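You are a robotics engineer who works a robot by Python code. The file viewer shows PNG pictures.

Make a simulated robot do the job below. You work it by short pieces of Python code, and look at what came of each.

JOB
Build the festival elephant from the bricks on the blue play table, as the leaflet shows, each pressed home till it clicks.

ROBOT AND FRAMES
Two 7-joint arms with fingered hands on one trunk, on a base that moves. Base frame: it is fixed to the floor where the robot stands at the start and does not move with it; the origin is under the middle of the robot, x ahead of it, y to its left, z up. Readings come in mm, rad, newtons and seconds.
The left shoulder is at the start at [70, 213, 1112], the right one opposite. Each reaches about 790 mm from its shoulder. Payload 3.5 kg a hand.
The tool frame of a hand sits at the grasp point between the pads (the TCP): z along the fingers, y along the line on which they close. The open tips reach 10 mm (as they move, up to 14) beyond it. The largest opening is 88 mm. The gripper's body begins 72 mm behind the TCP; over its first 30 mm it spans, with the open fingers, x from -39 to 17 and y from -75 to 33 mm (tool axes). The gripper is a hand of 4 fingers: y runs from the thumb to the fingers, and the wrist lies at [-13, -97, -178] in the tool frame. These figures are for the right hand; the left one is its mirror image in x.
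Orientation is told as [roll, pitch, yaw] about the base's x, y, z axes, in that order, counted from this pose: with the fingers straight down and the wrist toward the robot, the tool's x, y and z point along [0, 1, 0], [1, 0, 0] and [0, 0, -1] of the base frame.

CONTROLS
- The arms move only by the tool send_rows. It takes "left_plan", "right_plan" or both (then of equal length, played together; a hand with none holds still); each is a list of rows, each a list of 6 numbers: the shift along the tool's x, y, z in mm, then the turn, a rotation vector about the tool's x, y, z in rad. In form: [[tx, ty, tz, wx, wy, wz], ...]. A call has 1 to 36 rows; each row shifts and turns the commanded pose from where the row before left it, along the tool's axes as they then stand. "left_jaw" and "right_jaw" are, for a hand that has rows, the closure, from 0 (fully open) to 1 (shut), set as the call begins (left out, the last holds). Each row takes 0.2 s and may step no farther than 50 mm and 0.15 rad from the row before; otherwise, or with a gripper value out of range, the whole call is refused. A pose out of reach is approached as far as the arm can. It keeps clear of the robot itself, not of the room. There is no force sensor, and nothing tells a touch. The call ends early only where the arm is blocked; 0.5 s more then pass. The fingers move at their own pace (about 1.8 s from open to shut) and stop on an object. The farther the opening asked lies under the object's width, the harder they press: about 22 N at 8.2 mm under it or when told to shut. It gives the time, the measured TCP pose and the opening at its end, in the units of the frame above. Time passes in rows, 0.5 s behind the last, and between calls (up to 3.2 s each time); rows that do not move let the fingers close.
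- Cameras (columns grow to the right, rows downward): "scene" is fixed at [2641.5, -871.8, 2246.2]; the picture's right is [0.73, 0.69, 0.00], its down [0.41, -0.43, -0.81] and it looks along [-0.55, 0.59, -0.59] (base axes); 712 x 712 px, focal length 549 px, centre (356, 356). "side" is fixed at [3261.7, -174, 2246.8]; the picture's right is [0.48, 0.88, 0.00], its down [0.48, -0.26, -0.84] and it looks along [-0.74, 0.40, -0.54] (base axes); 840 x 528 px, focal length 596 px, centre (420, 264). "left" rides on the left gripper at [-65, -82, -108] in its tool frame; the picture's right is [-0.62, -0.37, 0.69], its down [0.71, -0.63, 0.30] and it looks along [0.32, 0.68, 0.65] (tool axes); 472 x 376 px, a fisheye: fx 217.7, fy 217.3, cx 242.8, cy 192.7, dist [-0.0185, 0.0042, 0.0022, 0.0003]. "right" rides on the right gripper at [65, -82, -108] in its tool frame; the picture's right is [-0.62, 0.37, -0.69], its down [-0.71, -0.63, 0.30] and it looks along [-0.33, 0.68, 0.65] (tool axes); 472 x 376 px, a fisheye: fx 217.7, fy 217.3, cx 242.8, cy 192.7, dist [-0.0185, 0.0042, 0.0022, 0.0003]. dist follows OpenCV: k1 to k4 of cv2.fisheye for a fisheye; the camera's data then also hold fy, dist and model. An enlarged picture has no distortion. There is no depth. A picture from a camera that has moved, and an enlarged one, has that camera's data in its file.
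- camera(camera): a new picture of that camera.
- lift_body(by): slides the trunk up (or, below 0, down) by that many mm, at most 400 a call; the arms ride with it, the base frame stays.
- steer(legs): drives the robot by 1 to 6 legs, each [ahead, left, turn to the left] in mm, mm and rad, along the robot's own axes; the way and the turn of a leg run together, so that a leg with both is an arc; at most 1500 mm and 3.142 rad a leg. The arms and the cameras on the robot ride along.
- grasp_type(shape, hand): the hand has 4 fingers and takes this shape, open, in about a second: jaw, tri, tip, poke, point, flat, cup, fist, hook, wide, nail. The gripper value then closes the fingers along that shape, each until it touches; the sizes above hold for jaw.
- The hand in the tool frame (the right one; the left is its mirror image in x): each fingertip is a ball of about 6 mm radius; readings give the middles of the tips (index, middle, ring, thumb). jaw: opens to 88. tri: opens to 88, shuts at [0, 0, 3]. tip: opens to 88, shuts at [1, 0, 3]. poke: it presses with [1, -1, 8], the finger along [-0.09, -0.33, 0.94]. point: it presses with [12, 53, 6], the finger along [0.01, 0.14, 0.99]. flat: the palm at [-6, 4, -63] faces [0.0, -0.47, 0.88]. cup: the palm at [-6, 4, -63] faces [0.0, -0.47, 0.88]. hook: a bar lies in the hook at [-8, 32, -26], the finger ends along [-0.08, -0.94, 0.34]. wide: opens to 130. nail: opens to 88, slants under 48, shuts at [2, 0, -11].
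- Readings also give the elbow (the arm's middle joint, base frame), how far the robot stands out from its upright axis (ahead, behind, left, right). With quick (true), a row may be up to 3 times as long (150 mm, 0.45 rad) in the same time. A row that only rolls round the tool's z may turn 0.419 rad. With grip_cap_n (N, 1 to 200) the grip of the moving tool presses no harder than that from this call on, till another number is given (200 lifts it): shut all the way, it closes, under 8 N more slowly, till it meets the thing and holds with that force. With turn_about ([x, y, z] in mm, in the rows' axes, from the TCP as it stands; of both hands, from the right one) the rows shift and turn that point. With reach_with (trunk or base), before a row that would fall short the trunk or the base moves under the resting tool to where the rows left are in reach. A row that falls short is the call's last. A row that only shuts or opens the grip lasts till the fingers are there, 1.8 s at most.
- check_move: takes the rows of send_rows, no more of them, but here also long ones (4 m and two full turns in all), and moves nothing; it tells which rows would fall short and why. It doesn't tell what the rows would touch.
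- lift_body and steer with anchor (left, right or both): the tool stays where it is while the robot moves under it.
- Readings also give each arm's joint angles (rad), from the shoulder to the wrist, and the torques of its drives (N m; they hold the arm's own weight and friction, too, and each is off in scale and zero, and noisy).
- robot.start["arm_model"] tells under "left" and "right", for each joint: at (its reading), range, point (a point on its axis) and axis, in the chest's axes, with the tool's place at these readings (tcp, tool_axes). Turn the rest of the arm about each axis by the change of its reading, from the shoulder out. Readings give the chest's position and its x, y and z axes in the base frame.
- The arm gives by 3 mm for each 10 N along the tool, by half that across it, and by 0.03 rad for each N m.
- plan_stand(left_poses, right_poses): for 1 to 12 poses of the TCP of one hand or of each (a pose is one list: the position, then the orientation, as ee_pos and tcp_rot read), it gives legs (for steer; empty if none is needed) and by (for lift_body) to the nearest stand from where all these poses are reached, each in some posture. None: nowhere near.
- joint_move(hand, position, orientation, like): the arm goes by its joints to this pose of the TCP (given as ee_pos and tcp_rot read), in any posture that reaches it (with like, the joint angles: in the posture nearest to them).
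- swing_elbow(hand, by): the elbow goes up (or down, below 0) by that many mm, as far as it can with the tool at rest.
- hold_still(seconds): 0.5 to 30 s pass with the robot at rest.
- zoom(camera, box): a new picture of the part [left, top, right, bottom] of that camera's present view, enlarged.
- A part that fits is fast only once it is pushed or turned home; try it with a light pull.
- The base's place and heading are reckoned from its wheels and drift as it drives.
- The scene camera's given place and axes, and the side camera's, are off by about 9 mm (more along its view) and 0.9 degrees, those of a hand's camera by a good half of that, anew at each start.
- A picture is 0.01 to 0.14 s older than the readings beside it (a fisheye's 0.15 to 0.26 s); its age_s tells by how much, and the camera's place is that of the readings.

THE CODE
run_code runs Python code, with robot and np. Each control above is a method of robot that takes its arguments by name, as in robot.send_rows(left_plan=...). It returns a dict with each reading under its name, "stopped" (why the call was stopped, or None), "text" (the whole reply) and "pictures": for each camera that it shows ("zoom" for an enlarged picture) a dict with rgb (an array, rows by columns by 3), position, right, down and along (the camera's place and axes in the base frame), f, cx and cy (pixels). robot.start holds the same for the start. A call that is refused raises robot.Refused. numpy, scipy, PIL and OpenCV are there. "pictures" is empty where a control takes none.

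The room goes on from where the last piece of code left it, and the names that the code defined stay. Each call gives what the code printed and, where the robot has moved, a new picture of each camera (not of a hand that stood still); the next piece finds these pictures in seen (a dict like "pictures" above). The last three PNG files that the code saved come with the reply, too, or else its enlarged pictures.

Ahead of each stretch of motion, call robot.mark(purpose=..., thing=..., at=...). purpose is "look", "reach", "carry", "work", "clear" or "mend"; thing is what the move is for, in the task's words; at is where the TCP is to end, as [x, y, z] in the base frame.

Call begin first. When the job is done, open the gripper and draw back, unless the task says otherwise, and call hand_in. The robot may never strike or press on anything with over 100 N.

Request:
begin()

```text
The code runs in /workdir/runs/start0.
t: 0.0
left_ee_pos: [533.0, 149.2, 1041.0]
left_tcp_rot: [0.001, 0.003, -0.001]
left_width: 87.6
left_shape: jaw
left_fingertips: [[-4.6, 49.3, 2.4], [9.5, 49.7, 2.6], [22.1, 50.4, 0.2], [0.3, -49.7, 0.6]]
left_joint angles: [2.71, 0.265, 0.511, 1.909, 0.583, -0.197, -0.093]
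left_joint torques: [8.4, -0.82, 5.07, -3.47, -0.06, 0.39, -0.06]
left_elbow: [215.0, 275.7, 1366.6]
right_ee_pos: [439.5, -226.5, 1051.4]
right_tcp_rot: [0.003, 0.0, 0.002]
right_width: 87.5
right_shape: jaw
right_fingertips: [[4.7, 49.6, 2.0], [-9.1, 49.9, 3.8], [-22.9, 50.2, 0.7], [-0.8, -50.3, 0.8]]
right_joint angles: [2.965, 0.693, 0.553, 2.279, 0.867, -0.141, -0.225]
right_joint torques: [6.57, -4.7, 3.87, -3.45, -0.25, 0.35, -0.03]
right_elbow: [135.5, -388.2, 1340.9]
trunk travel left (down, up): [-675.0, 165.0]
robot x, y, heading: [-3.4, -0.0, 0.001]
stands out: [597.0, 265.0, 343.0, 465.0]
chest position: [3.2, -0.5, 1111.3]
chest axes: [[1.0, 0.0, -0.0025], [0.0, 1.0, 0.0005], [0.0025, -0.0005, 1.0]]
at 0 s; pictures: scene, right, left, side
```

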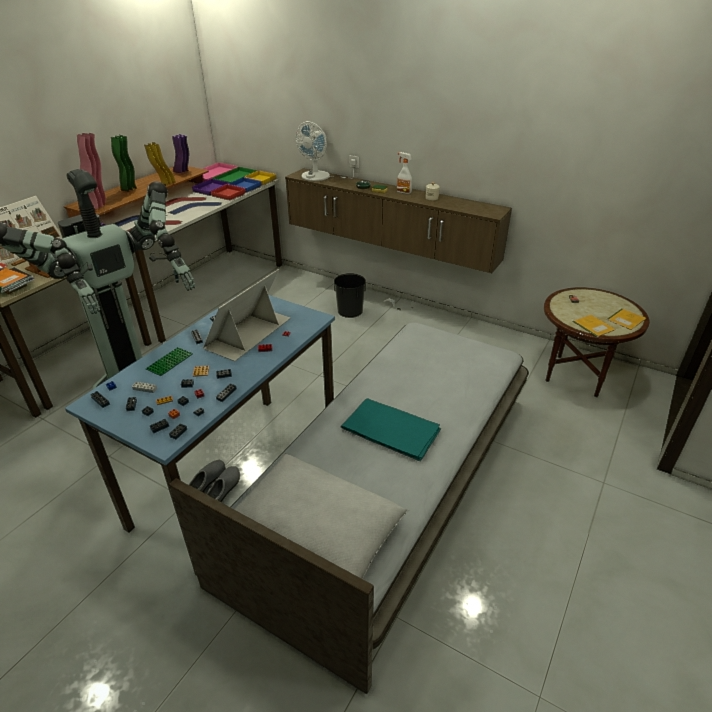

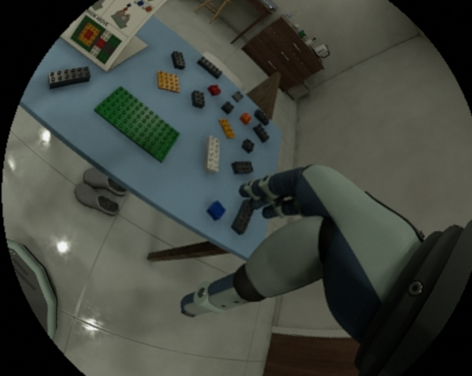

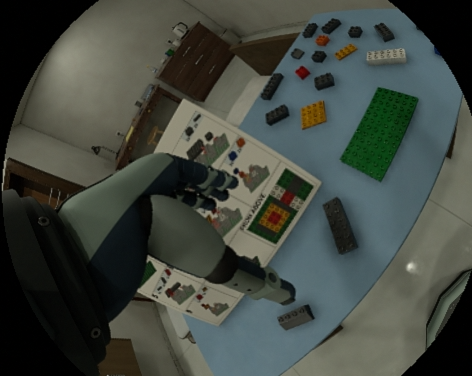

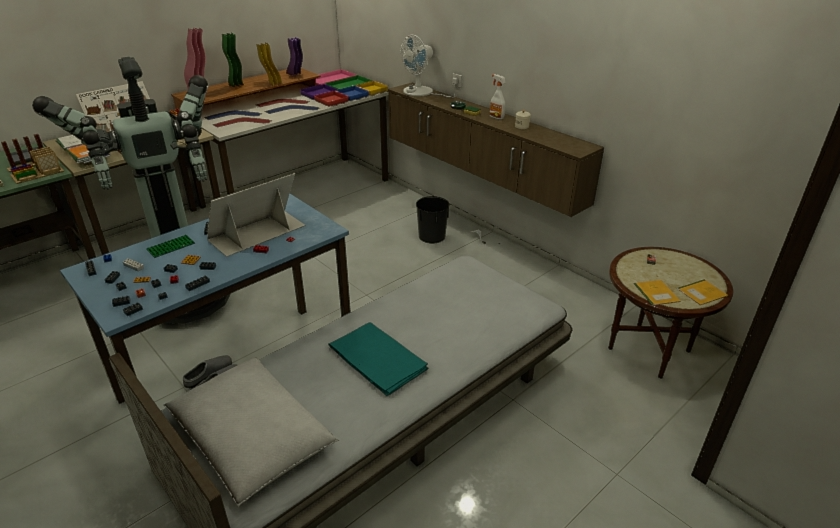

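```python
import json
print(robot.start.keys())
for k,v in robot.start['pictures'].items():
    print(k,{a:(b if a!='rgb' else b.shape) for a,b in v.items()})
print(robot.start['arm_model'])
z=robot.zoom(camera='left',box=[130,90,330,330])
print(z['text'])
print({a:(b if a!='rgb' else b.shape) for a,b in z['pictures']['zoom'].items()})
z=robot.zoom(camera='scene',box=[60,280,340,470])
z=robot.zoom(camera='right',box=[20,0,290,260])
```

```text
dict_keys(['stopped', 'text', 't', 'left_ee_pos', 'left_tcp_rot', 'left_width', 'left_shape', 'left_fingertips', 'left_joint angles', 'left_joint torques', 'left_elbow', 'right_ee_pos', 'right_tcp_rot', 'right_width', 'right_shape', 'right_fingertips', 'right_joint angles', 'right_joint torques', 'right_elbow', 'trunk travel left (down, up)', 'robot x, y, heading', 'stands out', 'chest position', 'chest axes', 'pictures', 'arm_model'])
scene {'position': array([2641.5, -871.8, 2246.2]), 'right': array([0.7284, 0.6852, 0.    ]), 'down': array([ 0.4054, -0.431 , -0.8062]), 'along': array([-0.5524,  0.5872, -0.5916]), 'f': 548.9, 'cx': 356.0, 'cy': 356.0, 'age_s': 0.035, 'rgb': (712, 712, 3)}
right {'position': array([ 355.2, -160.9, 1160.6]), 'right': array([ 0.3666, -0.6212,  0.6926]), 'down': array([-0.6313, -0.7129, -0.3053]), 'along': array([ 0.6834, -0.3253, -0.6535]), 'f': 217.7, 'cx': 242.8, 'cy': 192.7, 'fy': 217.3, 'dist': array([-0.0185,  0.0042,  0.0022,  0.0003]), 'model': 'fisheye', 'age_s': 0.16, 'rgb': (376, 472, 3)}
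left {'position': array([ 451.3,   84.3, 1150.5]), 'right': array([-0.3683, -0.6205, -0.6924]), 'down': array([-0.631 ,  0.7137, -0.3041]), 'along': array([ 0.6829,  0.3249, -0.6544]), 'f': 217.7, 'cx': 242.8, 'cy': 192.7, 'fy': 217.3, 'dist': array([-0.0185,  0.0042,  0.0022,  0.0003]), 'model': 'fisheye', 'age_s': 0.216, 'rgb': (376, 472, 3)}
side {'position': array([3261.7, -174. , 2246.8]), 'right': array([0.4797, 0.8775, 0.    ]), 'down': array([ 0.4767, -0.2606, -0.8395]), 'along': array([-0.7367,  0.4027, -0.5433]), 'f': 596.1, 'cx': 420.0, 'cy': 264.0, 'age_s': 0.034, 'rgb': (528, 840, 3)}
{'left': {'at': [2.71032, 0.26546, 0.51138, 1.90939, 0.58224, -0.19635, -0.09233], 'range': [[-1.15192, 2.96706], [-0.40143, 2.56563], [-2.56563, 2.56563], [0.03491, 2.51327], [-1.46608, 1.46608], [-2.00713, 2.00713], [-3.00197, 3.00197]], 'point': [[67.2, 145.9, 0.3], [67.2, 213.4, 0.2], [102.7, 236.7, 77.9], [210.1, 277.3, 252.1], [376.6, 161.8, 157.7], [430.7, 163.1, 109.8], [463.9, 163.1, 66.0]], 'axis': [[0.0, -1.0, 0.0005], [-0.9095, 0.0002, 0.4158], [-0.4012, -0.2627, -0.8775], [0.35, 0.8413, -0.4119], [0.6596, 0.0909, 0.7461], [0.0734, -0.9957, 0.0564], [-0.605, 0.0005, 0.7962]], 'slides': [False, False, False, False, False, False, False], 'tcp': [528.2, 150.4, -67.7], 'tool_axes': [[0.0, 1.0, -0.0006], [1.0, 0.0, 0.004], [0.004, -0.0006, -1.0]]}, 'right': {'at': [2.96601, 0.6929, 0.55362, 2.2787, 0.86743, -0.14102, -0.2255], 'range': [[-1.15192, 2.96706], [-0.40143, 2.56563], [-2.56563, 2.56563], [0.03491, 2.51327], [-1.46608, 1.46608], [-2.00713, 2.00713], [-3.00197, 3.00197]], 'point': [[67.2, -144.9, 0.4], [67.2, -212.4, 0.4], [78.9, -268.9, 67.6], [132.2, -389.0, 229.5], [283.7, -235.3, 171.4], [334.9, -237.6, 120.4], [368.2, -237.7, 76.6]], 'axis': [[0.0, -1.0, 0.0005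], [0.9851, -0.0001, -0.1722], [0.1325, -0.6384, 0.7583], [-0.4245, 0.6548, 0.6254], [-0.683, 0.2219, -0.6959], [-0.1788, -0.9745, -0.1352], [0.6052, -0.0006, -0.7961]], 'slides': [False, False, False, False, False, False, False], 'tcp': [432.5, -225.1, -57.0], 'tool_axes': [[0.0009, 1.0, -0.0001], [1.0, -0.0009, 0.0042], [0.0042, -0.0001, -1.0]]}}
1.53 times; it has an f, cx and cy of its own
{'position': array([ 451.3,   84.3, 1150.5]), 'right': array([-0.3683, -0.6205, -0.6924]), 'down': array([-0.631 ,  0.7137, -0.3041]), 'along': array([ 0.6829,  0.3249, -0.6544]), 'f': 334.0, 'cx': 266.4, 'cy': 192.1, 'age_s': 0.216, 'rgb': (472, 472, 3)}
at 0 s; pictures: 002_zoom.png, 003_zoom.png, 004_zoom.png
```

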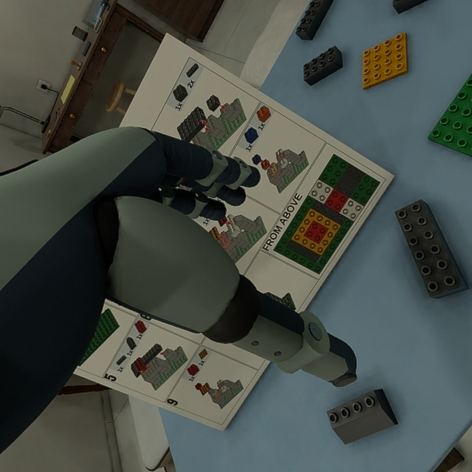

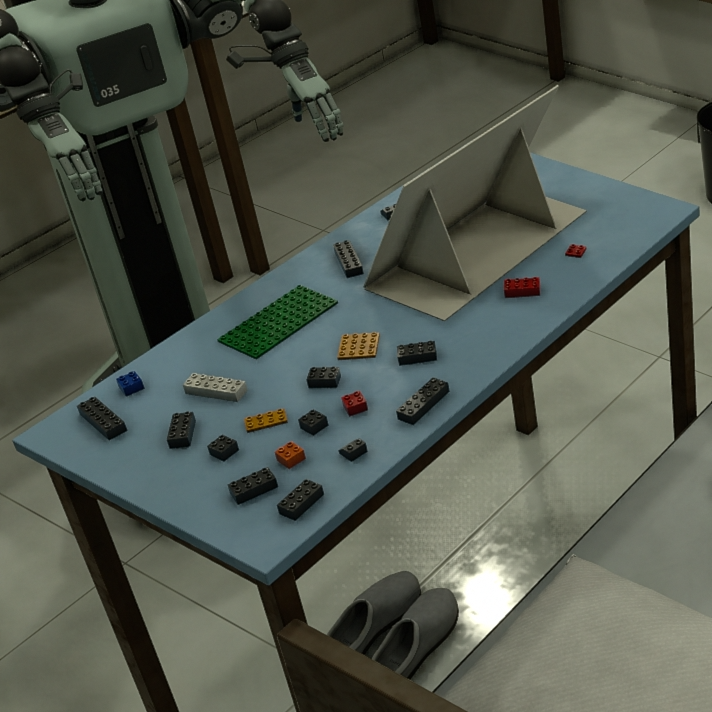

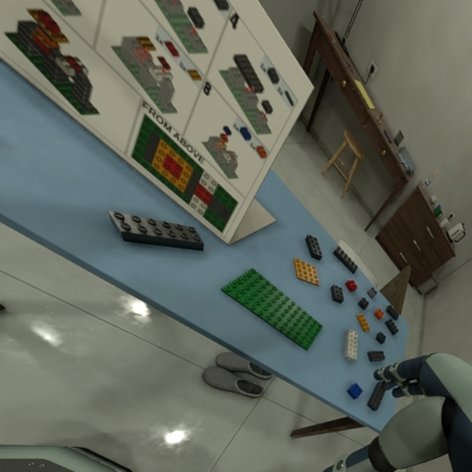

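```python
from PIL import Image
import cv2
def Z(cam,box):
    z=robot.zoom(camera=cam,box=box)
    p=z['pictures']['zoom']
    return p
def save(img,name,scale=1,rot=0):
    im=Image.fromarray(img)
    if scale!=1: im=im.resize((int(im.width*scale),int(im.height*scale)),Image.LANCZOS)
    if rot: im=im.rotate(rot,resample=Image.BICUBIC,expand=True)
    im.save(name)
p1=Z('left',[235,160,325,250]); print(p1['f'],p1['cx'],p1['cy'])
p2=Z('left',[170,100,260,190])
p3=Z('left',[135,245,235,335])
save(p1['rgb'],'a.png',1.6,-60);save(p2['rgb'],'b.png',1.6,-60);save(p3['rgb'],'c.png',1.6,-60)
```

```text
1060.3 38.8 169.1
at 0 s; pictures: a.png, b.png, c.png
```

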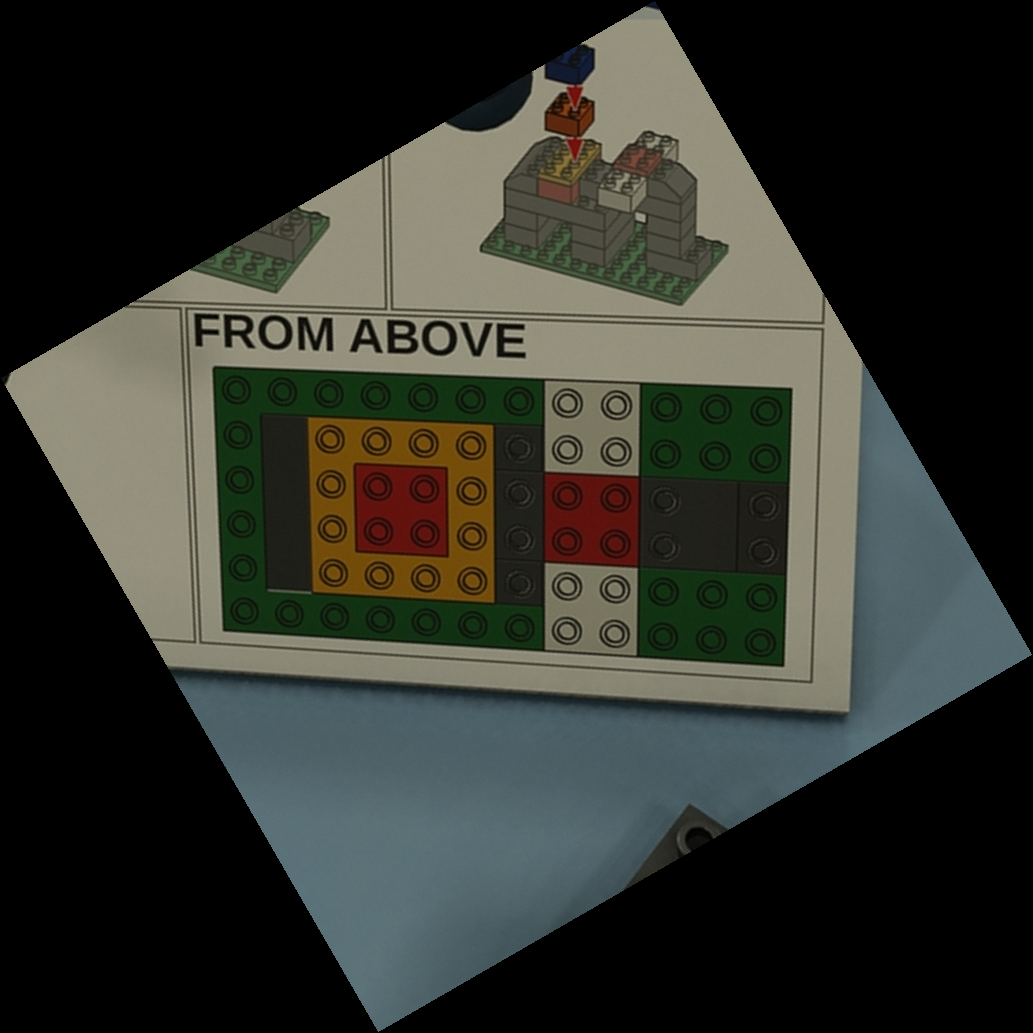

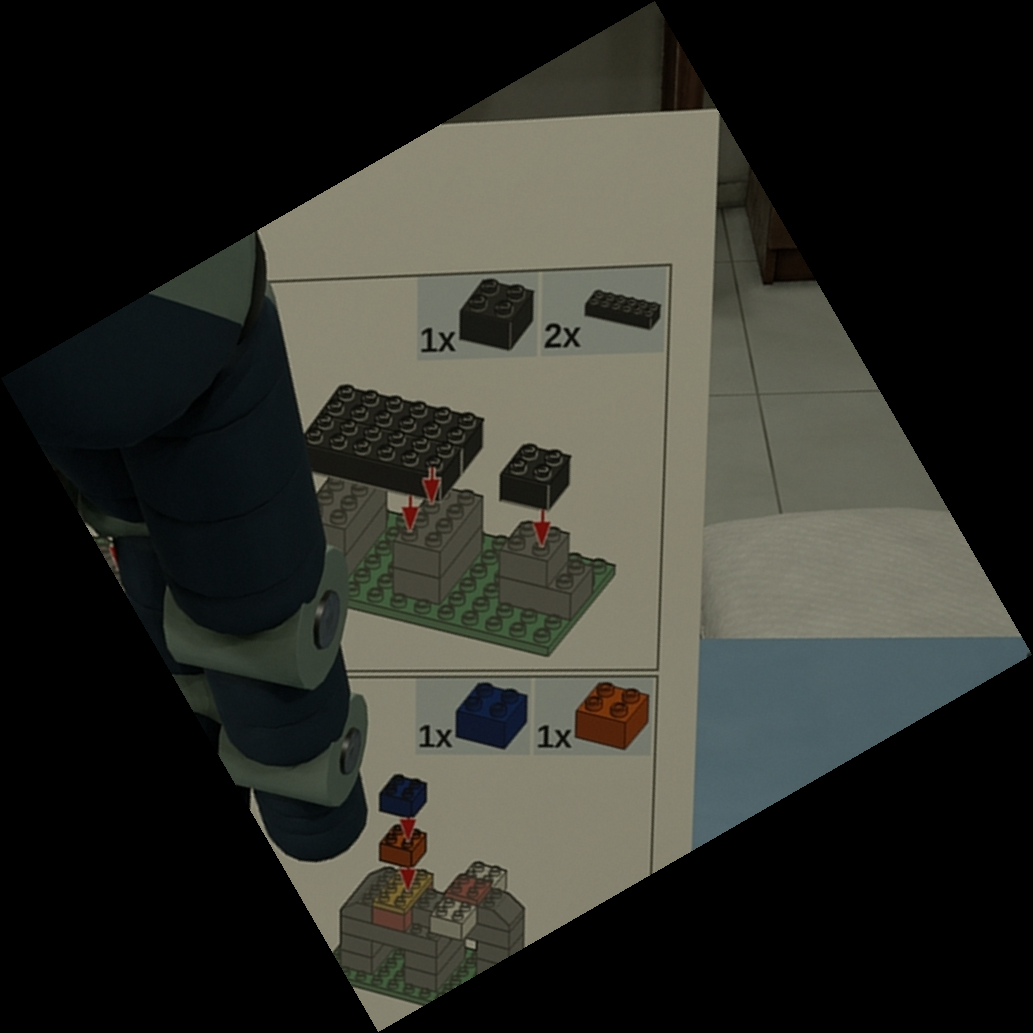

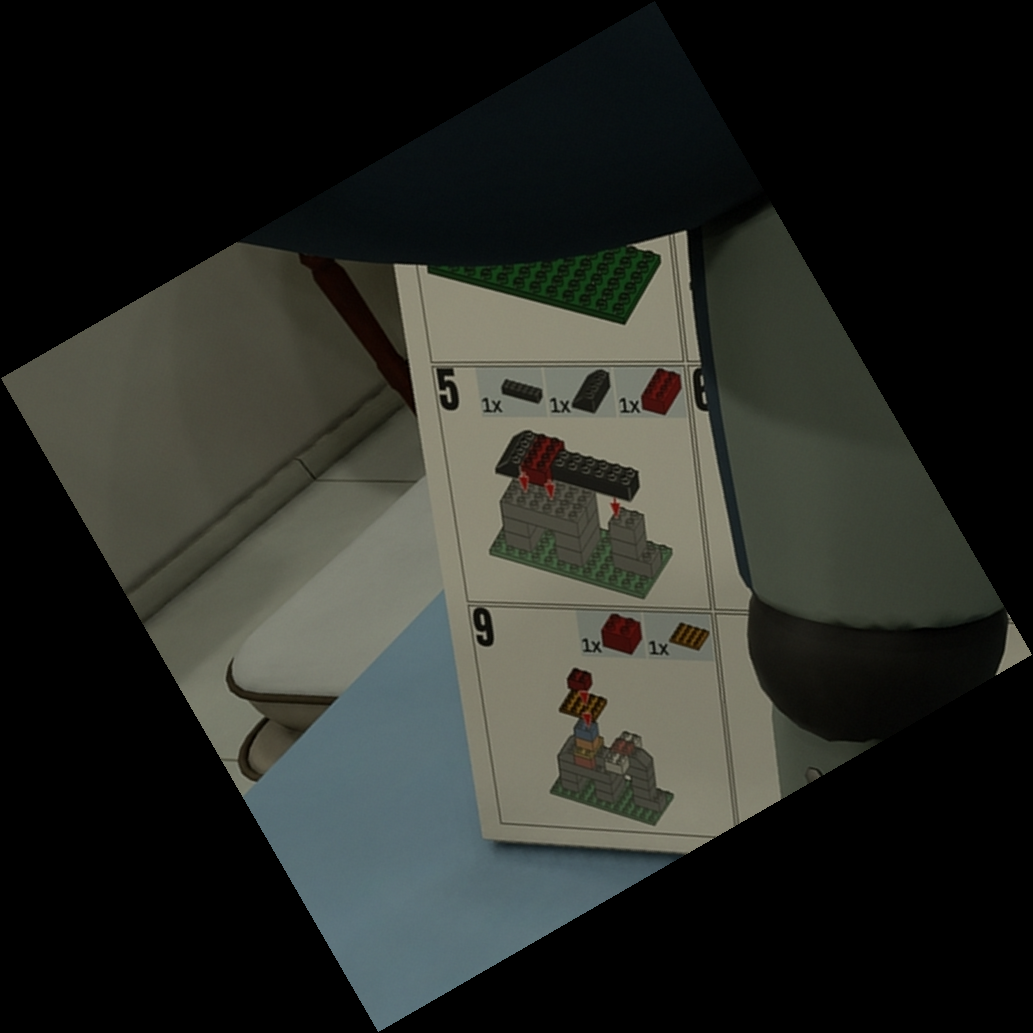

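```python
def ray(p,u,v):
    x=(u-p['cx'])/p['f']; y=(v-p['cy'])/p.get('fy',p['f'])
    if p.get('model')=='fisheye':
        td=np.hypot(x,y); th=td; k=p['dist']
        for _ in range(10):
            t2=th*th
            f=th*(1+k[0]*t2+k[1]*t2**2+k[2]*t2**3+k[3]*t2**4)-td
            df=1+3*k[0]*t2+5*k[1]*t2**2+7*k[2]*t2**3+9*k[3]*t2**4
            th-=f/df
        s=np.sin(th)/td if td>1e-9 else 1
        d=np.array([x*s,y*s,np.cos(th)])
    else: d=np.array([x,y,1.]); d/=np.linalg.norm(d)
    return d[0]*p['right']+d[1]*p['down']+d[2]*p['along']
def proj(p,X):
    X=np.asarray(X,float); d=X-p['position']
    x=d@p['right'];y=d@p['down'];z=d@p['along']
    if p.get('model')=='fisheye':
        r=np.hypot(x,y); th=np.arctan2(r,z); k=p['dist'];t2=th*th
        td=th*(1+k[0]*t2+k[1]*t2**2+k[2]*t2**3+k[3]*t2**4)
        return np.stack([p['cx']+p['f']*td*x/r,p['cy']+p['fy']*td*y/r],-1)
    return np.stack([p['cx']+p['f']*x/z,p['cy']+p['f']*y/z],-1)
def onz(p,u,v,z):
    d=ray(p,u,v); t=(z-p['position'][2])/d[2]; return p['position']+t*d
def tri(obs):
    A=np.zeros((3,3));b=np.zeros(3)
    for p,u,v in obs:
        d=ray(p,u,v); M=np.eye(3)-np.outer(d,d); A+=M; b+=M@p['position']
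    X=np.linalg.solve(A,b)
    return X,[float(np.linalg.norm(np.cross(X-p['position'],ray(p,u,v)))) for p,u,v in obs]
S=robot.start['pictures']
L0,R0=S['left'],S['right']
for nm,l,r in [('c1',(379,87),(164,161)),('c2',(419,97),(95,110)),('c3',(381,180),(95,110)),('c4',(341,159),(121,86))]:
    pass
print(tri([(L0,381,180),(R0,95,110)]),tri([(L0,341,159),(R0,121,86)]),tri([(L0,379,87),(R0,179,134)]),tri([(L0,419,97),(R0,162,161)]))
p1=Z('right',[40,0,170,80]); print(p1['f'],p1['cx'],p1['cy'])
p2=Z('left',[255,10,415,130])
p3=Z('right',[150,40,280,170])
save(p1['rgb'],'a.png',2,45);save(p2['rgb'],'b.png',2);save(p3['rgb'],'c.png',2)
```

```text
(array([587.14540091,  27.97890646, 789.30804937]), [6.082402854830085, 6.08198202774655]) (array([672.29798262,  48.54638609, 798.38523681]), [5.416597258254221, 5.416255704670922]) (array([ 712.17595617, -128.50172278,  798.15274438]), [6.540390876838526, 6.539927296409039]) (array([ 623.98302213, -150.19001619,  799.8665343 ]), [6.148349483105344, 6.147941984595058])
268.7 576.0 576.0
at 0 s; pictures: a.png, b.png, c.png
```

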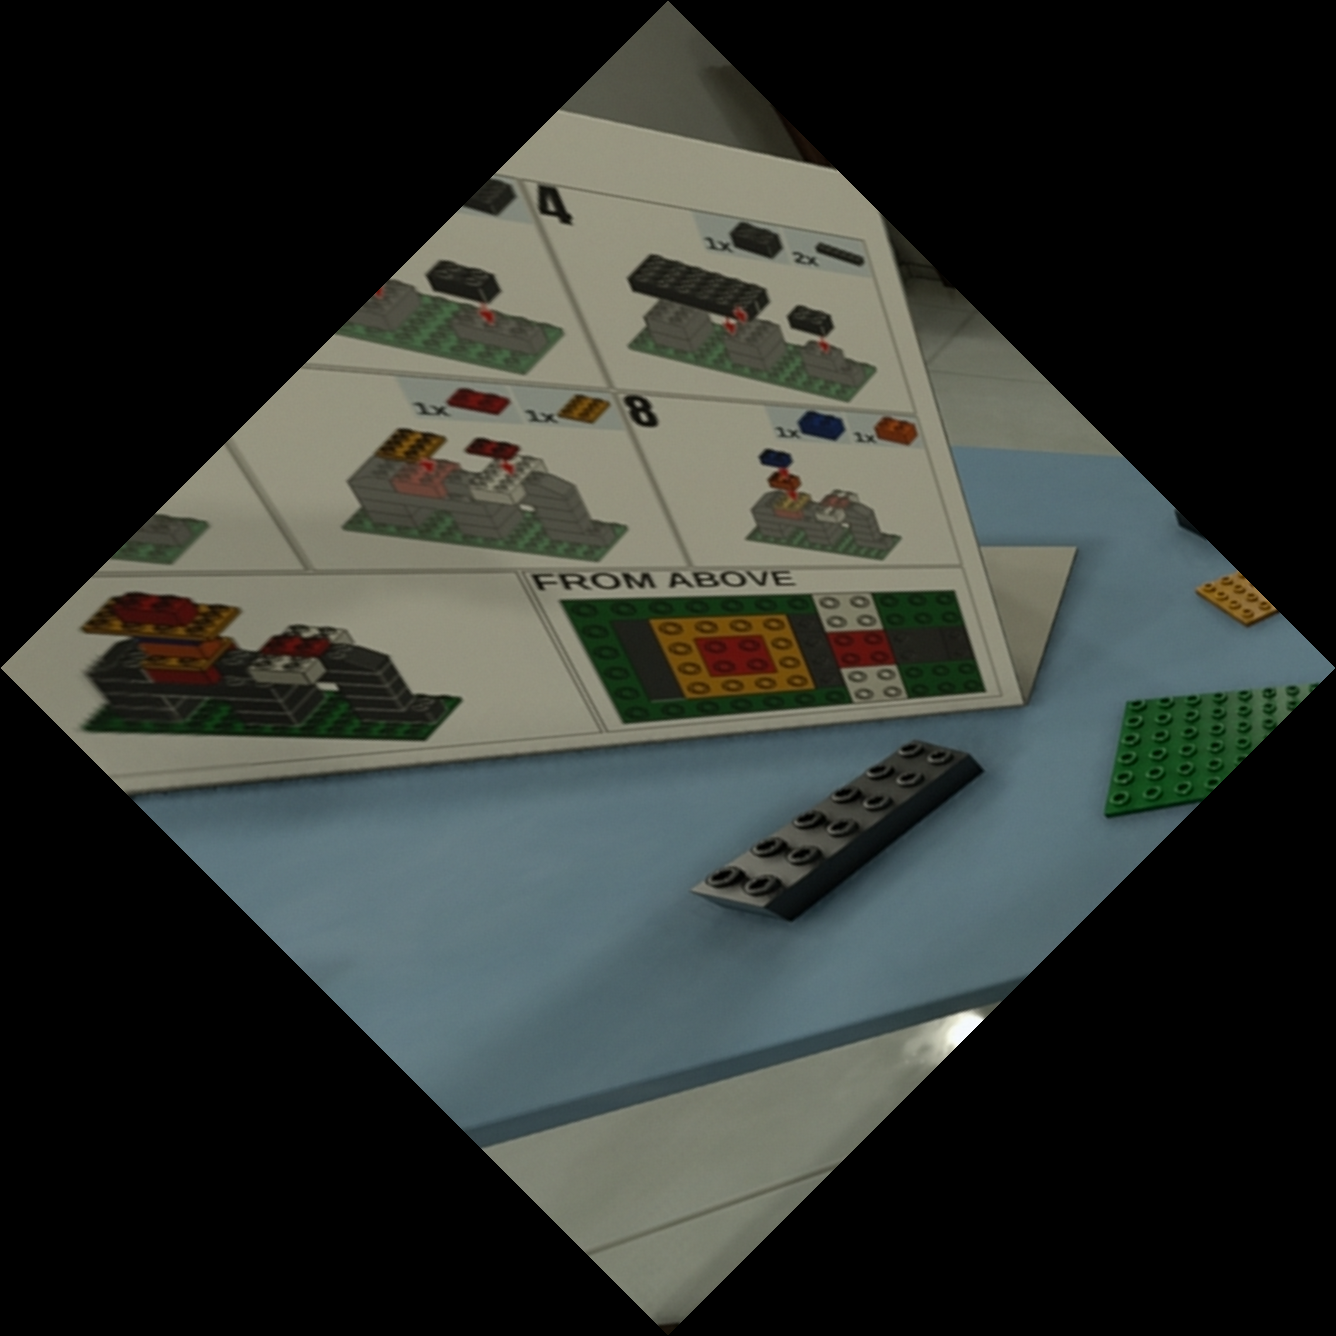

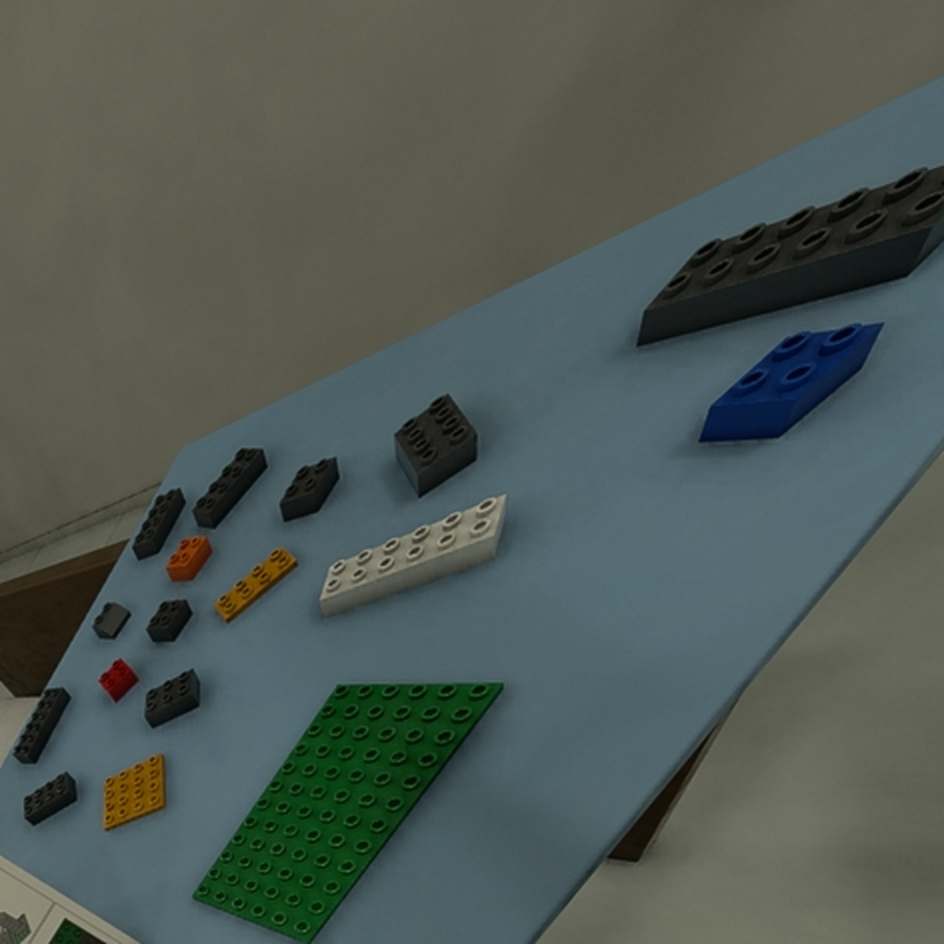

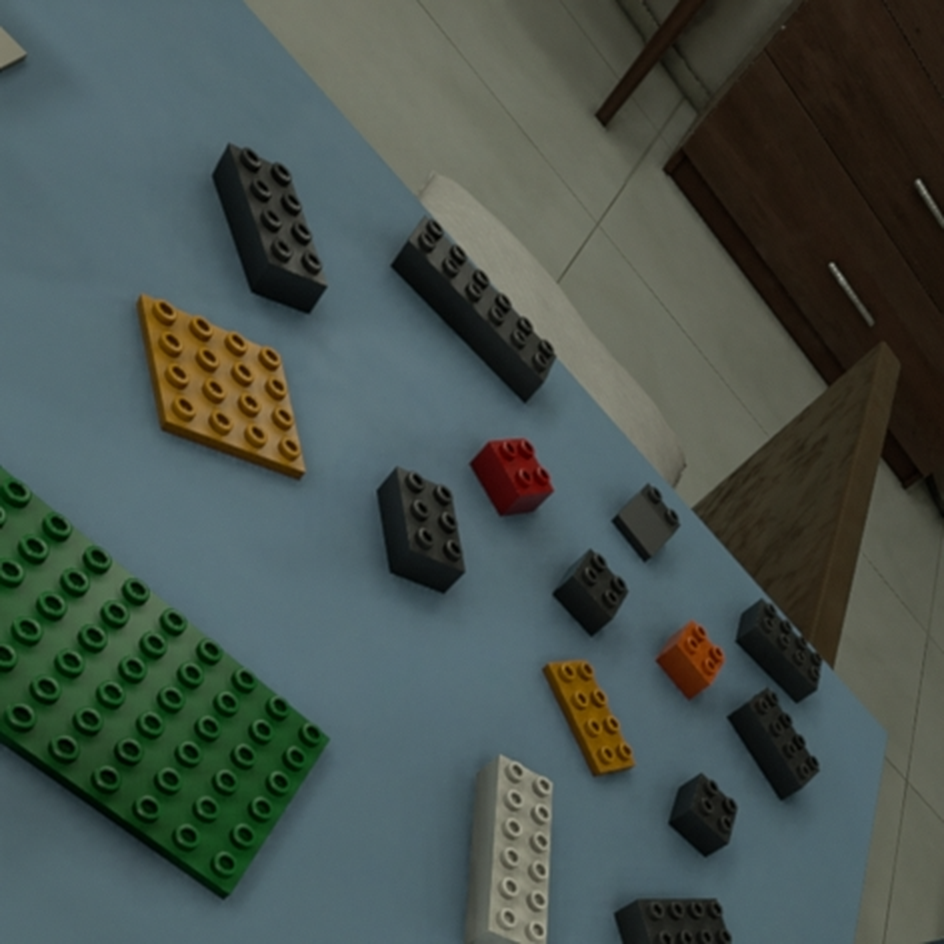

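```python
import time
sc=Z('scene',[60,260,340,470]); sd=Z('side',[55,160,355,345])
def ortho(p,x0,x1,y0,y1,z,res):
    # image: up=+x, left=+y
    xs=np.arange(x1,x0,-res); ys=np.arange(y1,y0,-res)
    Y,X=np.meshgrid(ys,xs)
    P=np.stack([X,Y,np.full_like(X,z,dtype=float)],-1)
    uv=proj(p,P).astype(np.float32)
    return cv2.remap(p['rgb'],uv[...,0]-0.5,uv[...,1]-0.5,cv2.INTER_CUBIC)
def grid(im,x0,x1,y0,y1,res,step=100):
    im=im.copy()
    for x in range(int(np.ceil(x0/step)*step),int(x1),step):
        r=int((x1-x)/res); cv2.line(im,(0,r),(im.shape[1],r),(255,255,0),1); cv2.putText(im,str(x),(2,r-2),0,0.45,(255,255,255),1)
    for y in range(int(np.ceil(y0/step)*step),int(y1),step):
        c=int((y1-y)/res); cv2.line(im,(c,0),(c,im.shape[0]),(255,255,0),1); cv2.putText(im,str(y),(c+2,12),0,0.45,(255,255,255),1)
    return im
a=(350,1250,-650,750)
save(grid(ortho(sc,*a,795,1.0),*a,1.0),'a.png')
save(grid(ortho(sd,*a,795,1.0),*a,1.0),'b.png')
save(sd['rgb'],'c.png',1.5)
```

```text
at 0 s; pictures: a.png, b.png, c.png
```

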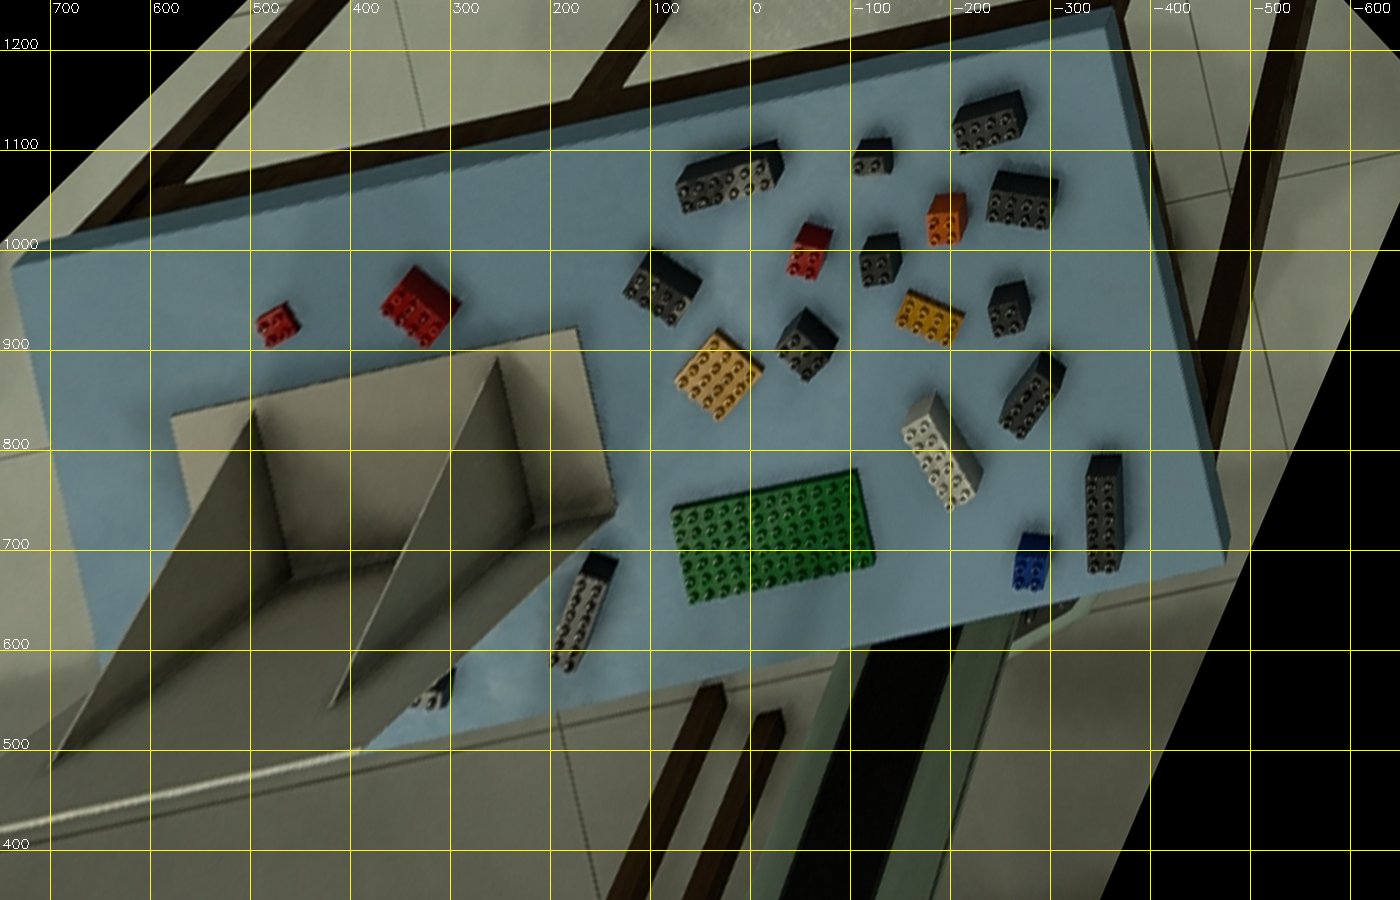

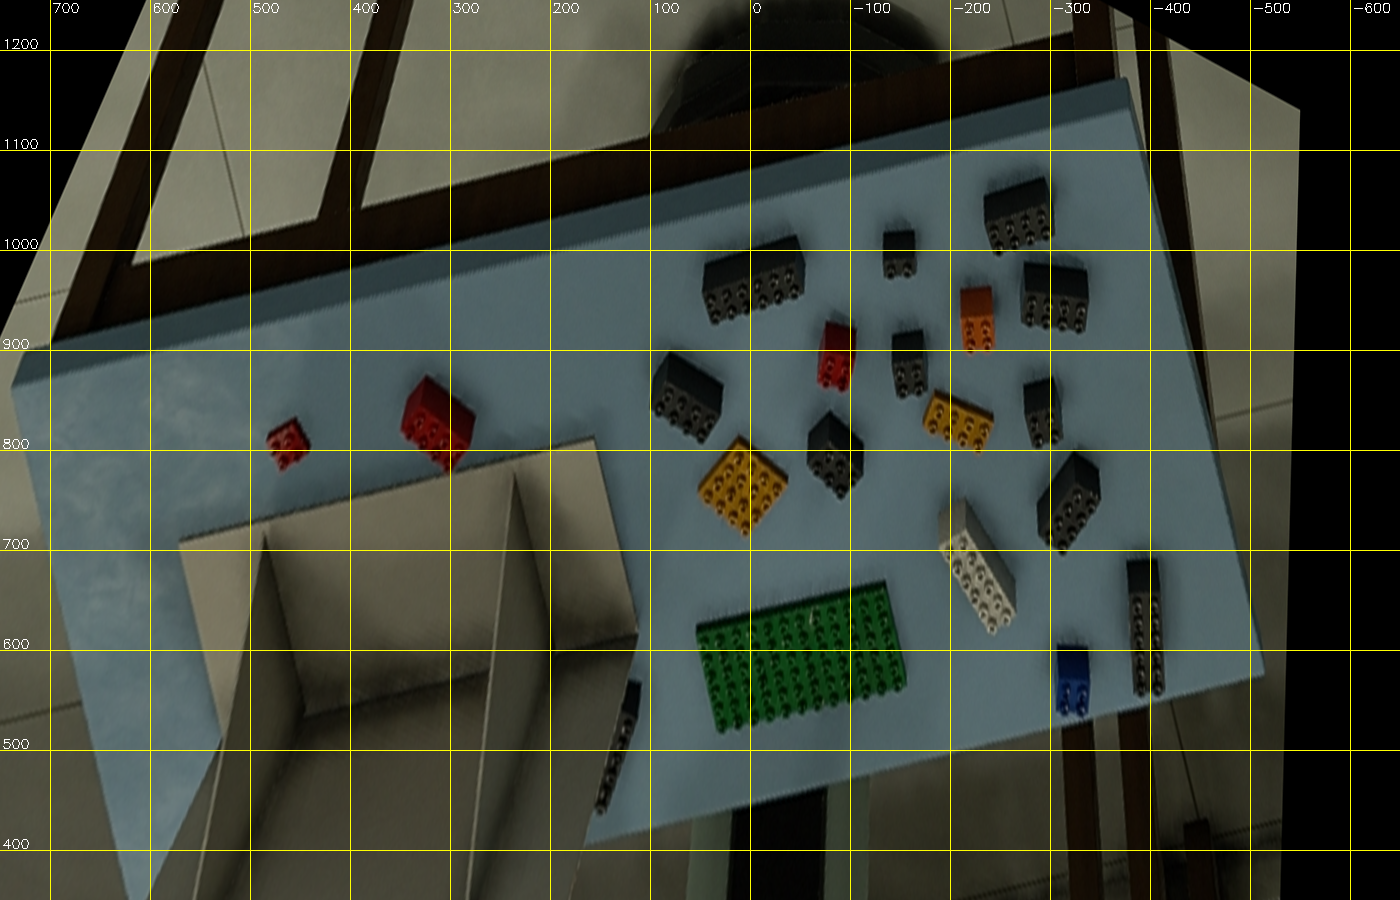

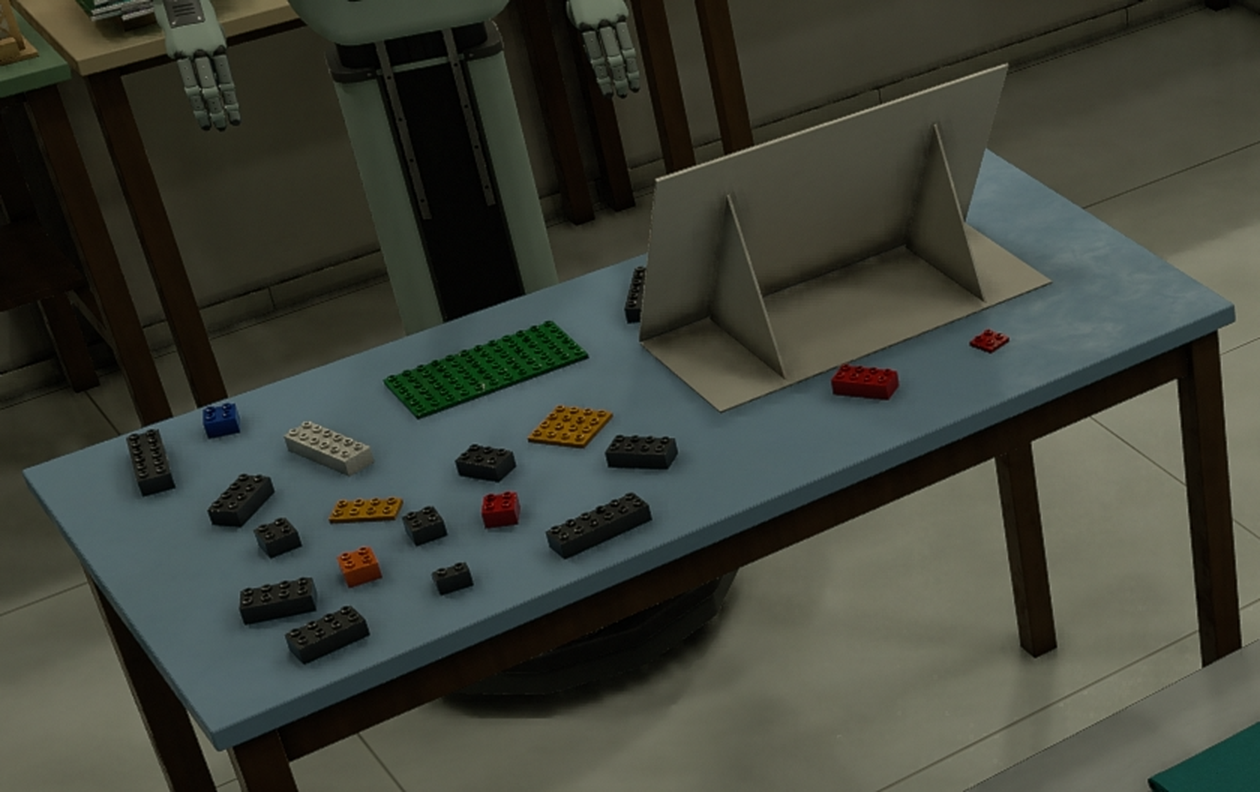

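```python
pl=Z('left',[338,110,410,182]); pr=Z('right',[100,84,180,164]); pb=Z('left',[310,190,372,256])
for p in (pl,pr,pb): print(p['f'],p['cx'],p['cy'],p['rgb'].shape)
save(pl['rgb'],'a.png',2);save(pr['rgb'],'b.png',2);save(pb['rgb'],'c.png',2)
```

```text
807.8 -379.7 468.2 (472, 472, 3)
819.6 717.2 565.4 (472, 472, 3)
1222.4 -390.4 33.0 (472, 472, 3)
at 0 s; pictures: a.png, b.png, c.png
```

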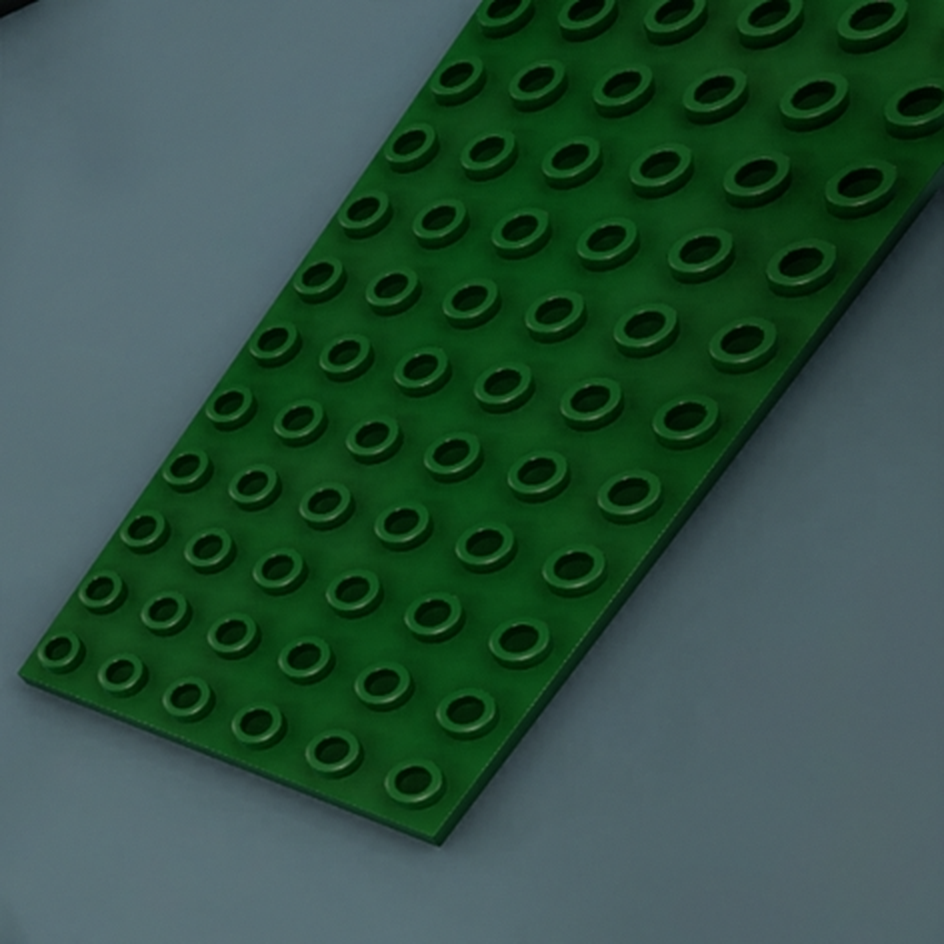

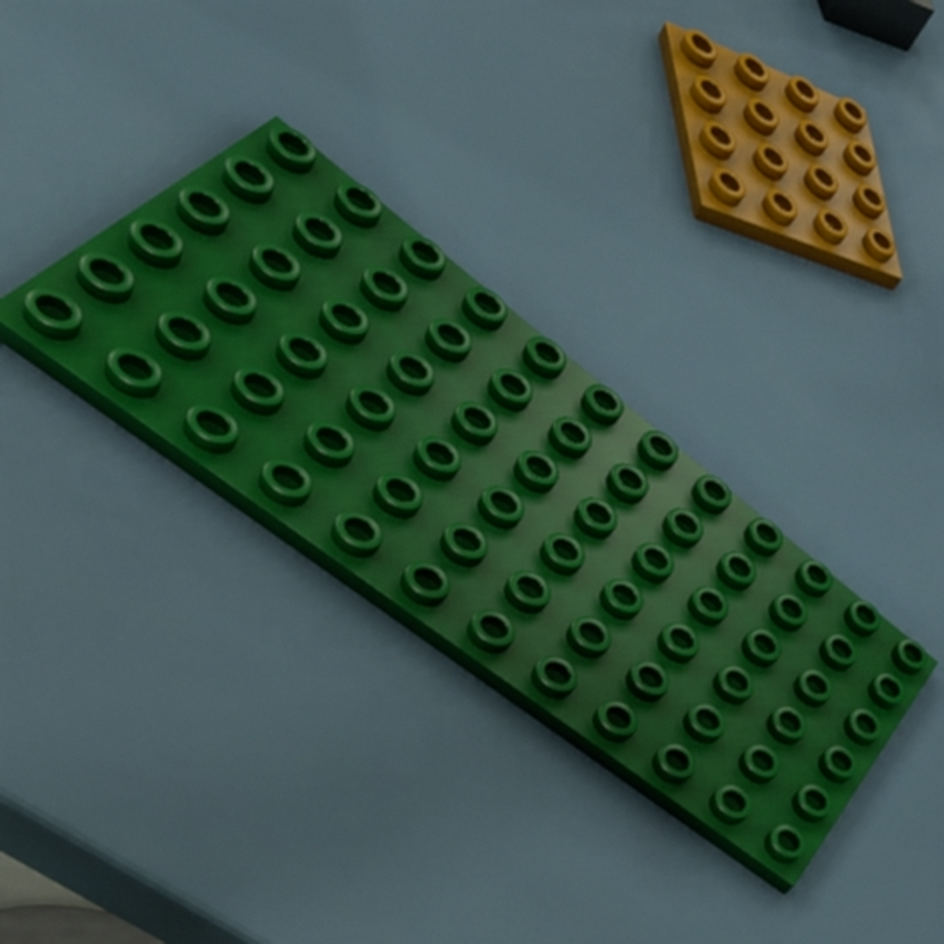

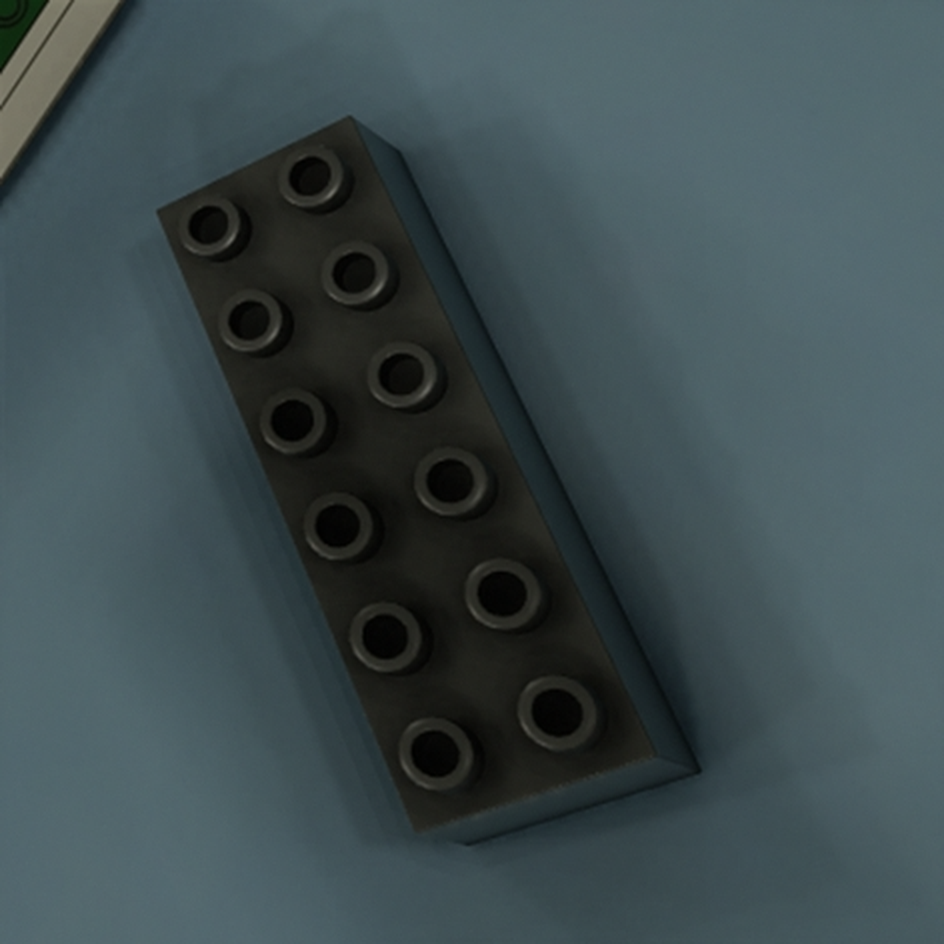

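```python
from scipy.spatial.transform import Rotation as Rot
from scipy.optimize import least_squares
np.set_printoptions(precision=2,suppress=True,linewidth=160)
def Rz(a): return Rot.from_euler('z',a).as_matrix()
def T(R,t):
    M=np.eye(4);M[:3,:3]=R;M[:3,3]=t;return M
def ap(M,X): return np.asarray(X,float)@M[:3,:3].T+M[:3,3]
def pnp(p,X,uv,M0):
    X=np.array(X,float);uv=np.array(uv,float)
    def mk(q): return T(Rot.from_rotvec(q[3:]).as_matrix()@M0[:3,:3],M0[:3,3]+q[:3])
    r=least_squares(lambda q:(proj(p,ap(mk(q),X))-uv).ravel(),np.zeros(6))
    return mk(r.x),np.sqrt(np.mean(r.fun**2))
P=16.0
# plate frame: x=u (col, tail->head = toward -y), y=v (row, away from robot), z up; origin centre, z=0 at stud top for now
def st(c,r,z=0): return [(c-5.5)*P,(r-2.5)*P,z]
M0=T(Rz(np.radians(-78)),[650,-50,800])
Ml,e=pnp(pl,[st(0,5),st(0,0),st(5,5),st(5,0),st(8,0),st(9,5),st(9,2),st(0,3)],np.array([(58,651),(413,781),(273,343),(686,417),(861,185),(460,78),(715,91),(187,697)])/2,M0)
print(Ml[:3,3],np.degrees(Rot.from_matrix(Ml[:3,:3]).as_euler('xyz')),e)
Mr,e=pnp(pr,[st(0,5),st(0,0),st(11,5),st(11,0),st(5,0),st(5,5)],np.array([(292,148),(52,312),(911,654),(785,842),(425,582),(603,402)])/2,M0)
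print(Mr[:3,3],np.degrees(Rot.from_matrix(Mr[:3,:3]).as_euler('xyz')),e)
def zat(p,M,xy,uv):
    r=least_squares(lambda q:proj(p,ap(M,[xy[0],xy[1],q[0]]))-np.array(uv),[0.]); return r.x,r.fun
print(zat(pr,Mr,(96,-48),(789/2,883/2)),zat(pr,Mr,(96,-48),(787/2,894/2)),zat(pr,Mr,(96,48),(937/2,660/2)),zat(pr,Mr,(-96,48),(277/2,116/2)))
Mb,e=pnp(pb,[[40,8,0],[40,-8,0],[-40,8,0],[-40,-8,0],[8,8,0],[8,-8,0],[-8,8,0],[-8,-8,0]],np.array([(209,225),(311,176),(435,753),(556,711),(293,420),(402,374),(338,525),(450,481)])/2,T(Rz(-0.4),[560,150,800]))
print(Mb[:3,3],np.degrees(Rot.from_matrix(Mb[:3,:3]).as_euler('xyz')),e)
for xy,uv in [((48,16),(157,211)),((48,-16),(351,115)),((48,-16),(402,153)),((-48,-16),(657,756)),((-48,-16),(700,771)),((-48,16),(415,832)),((-48,16),(468,845))]:
    print(xy,zat(pb,Mb,xy,np.array(uv)/2))
```

```text
[660.8  -53.99 793.17] [ -0.68  -0.18 -77.11] 0.43288248097951726
[651.98 -46.25 787.08] [  0.83  -0.04 -76.8 ] 0.10885902514645439
(array([-3.21]), array([1.87, 2.04])) (array([-7.24]), array([-0.42, -0.45])) (array([-3.56]), array([1.03, 1.04])) (array([-3.48]), array([-0.63, -0.2 ]))
[589.7  133.13 804.03] [ -0.36  -0.01 -18.79] 0.17745706997138466
(48, 16) (array([-5.07]), array([-0.1 ,  0.16]))
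(48, -16) (array([-4.23]), array([ 0.76, -1.04]))
(48, -16) (array([-23.92]), array([ 0.93, -1.28]))
(-48, -16) (array([-3.09]), array([ 0.05, -0.13]))
(-48, -16) (array([-20.66]), array([-0.13,  0.34]))
(-48, 16) (array([-4.4]), array([-0.45,  1.78]))
(-48, 16) (array([-23.54]), array([-0.51,  2.  ]))
at 0 s; pictures: none, as the robot has not moved
```

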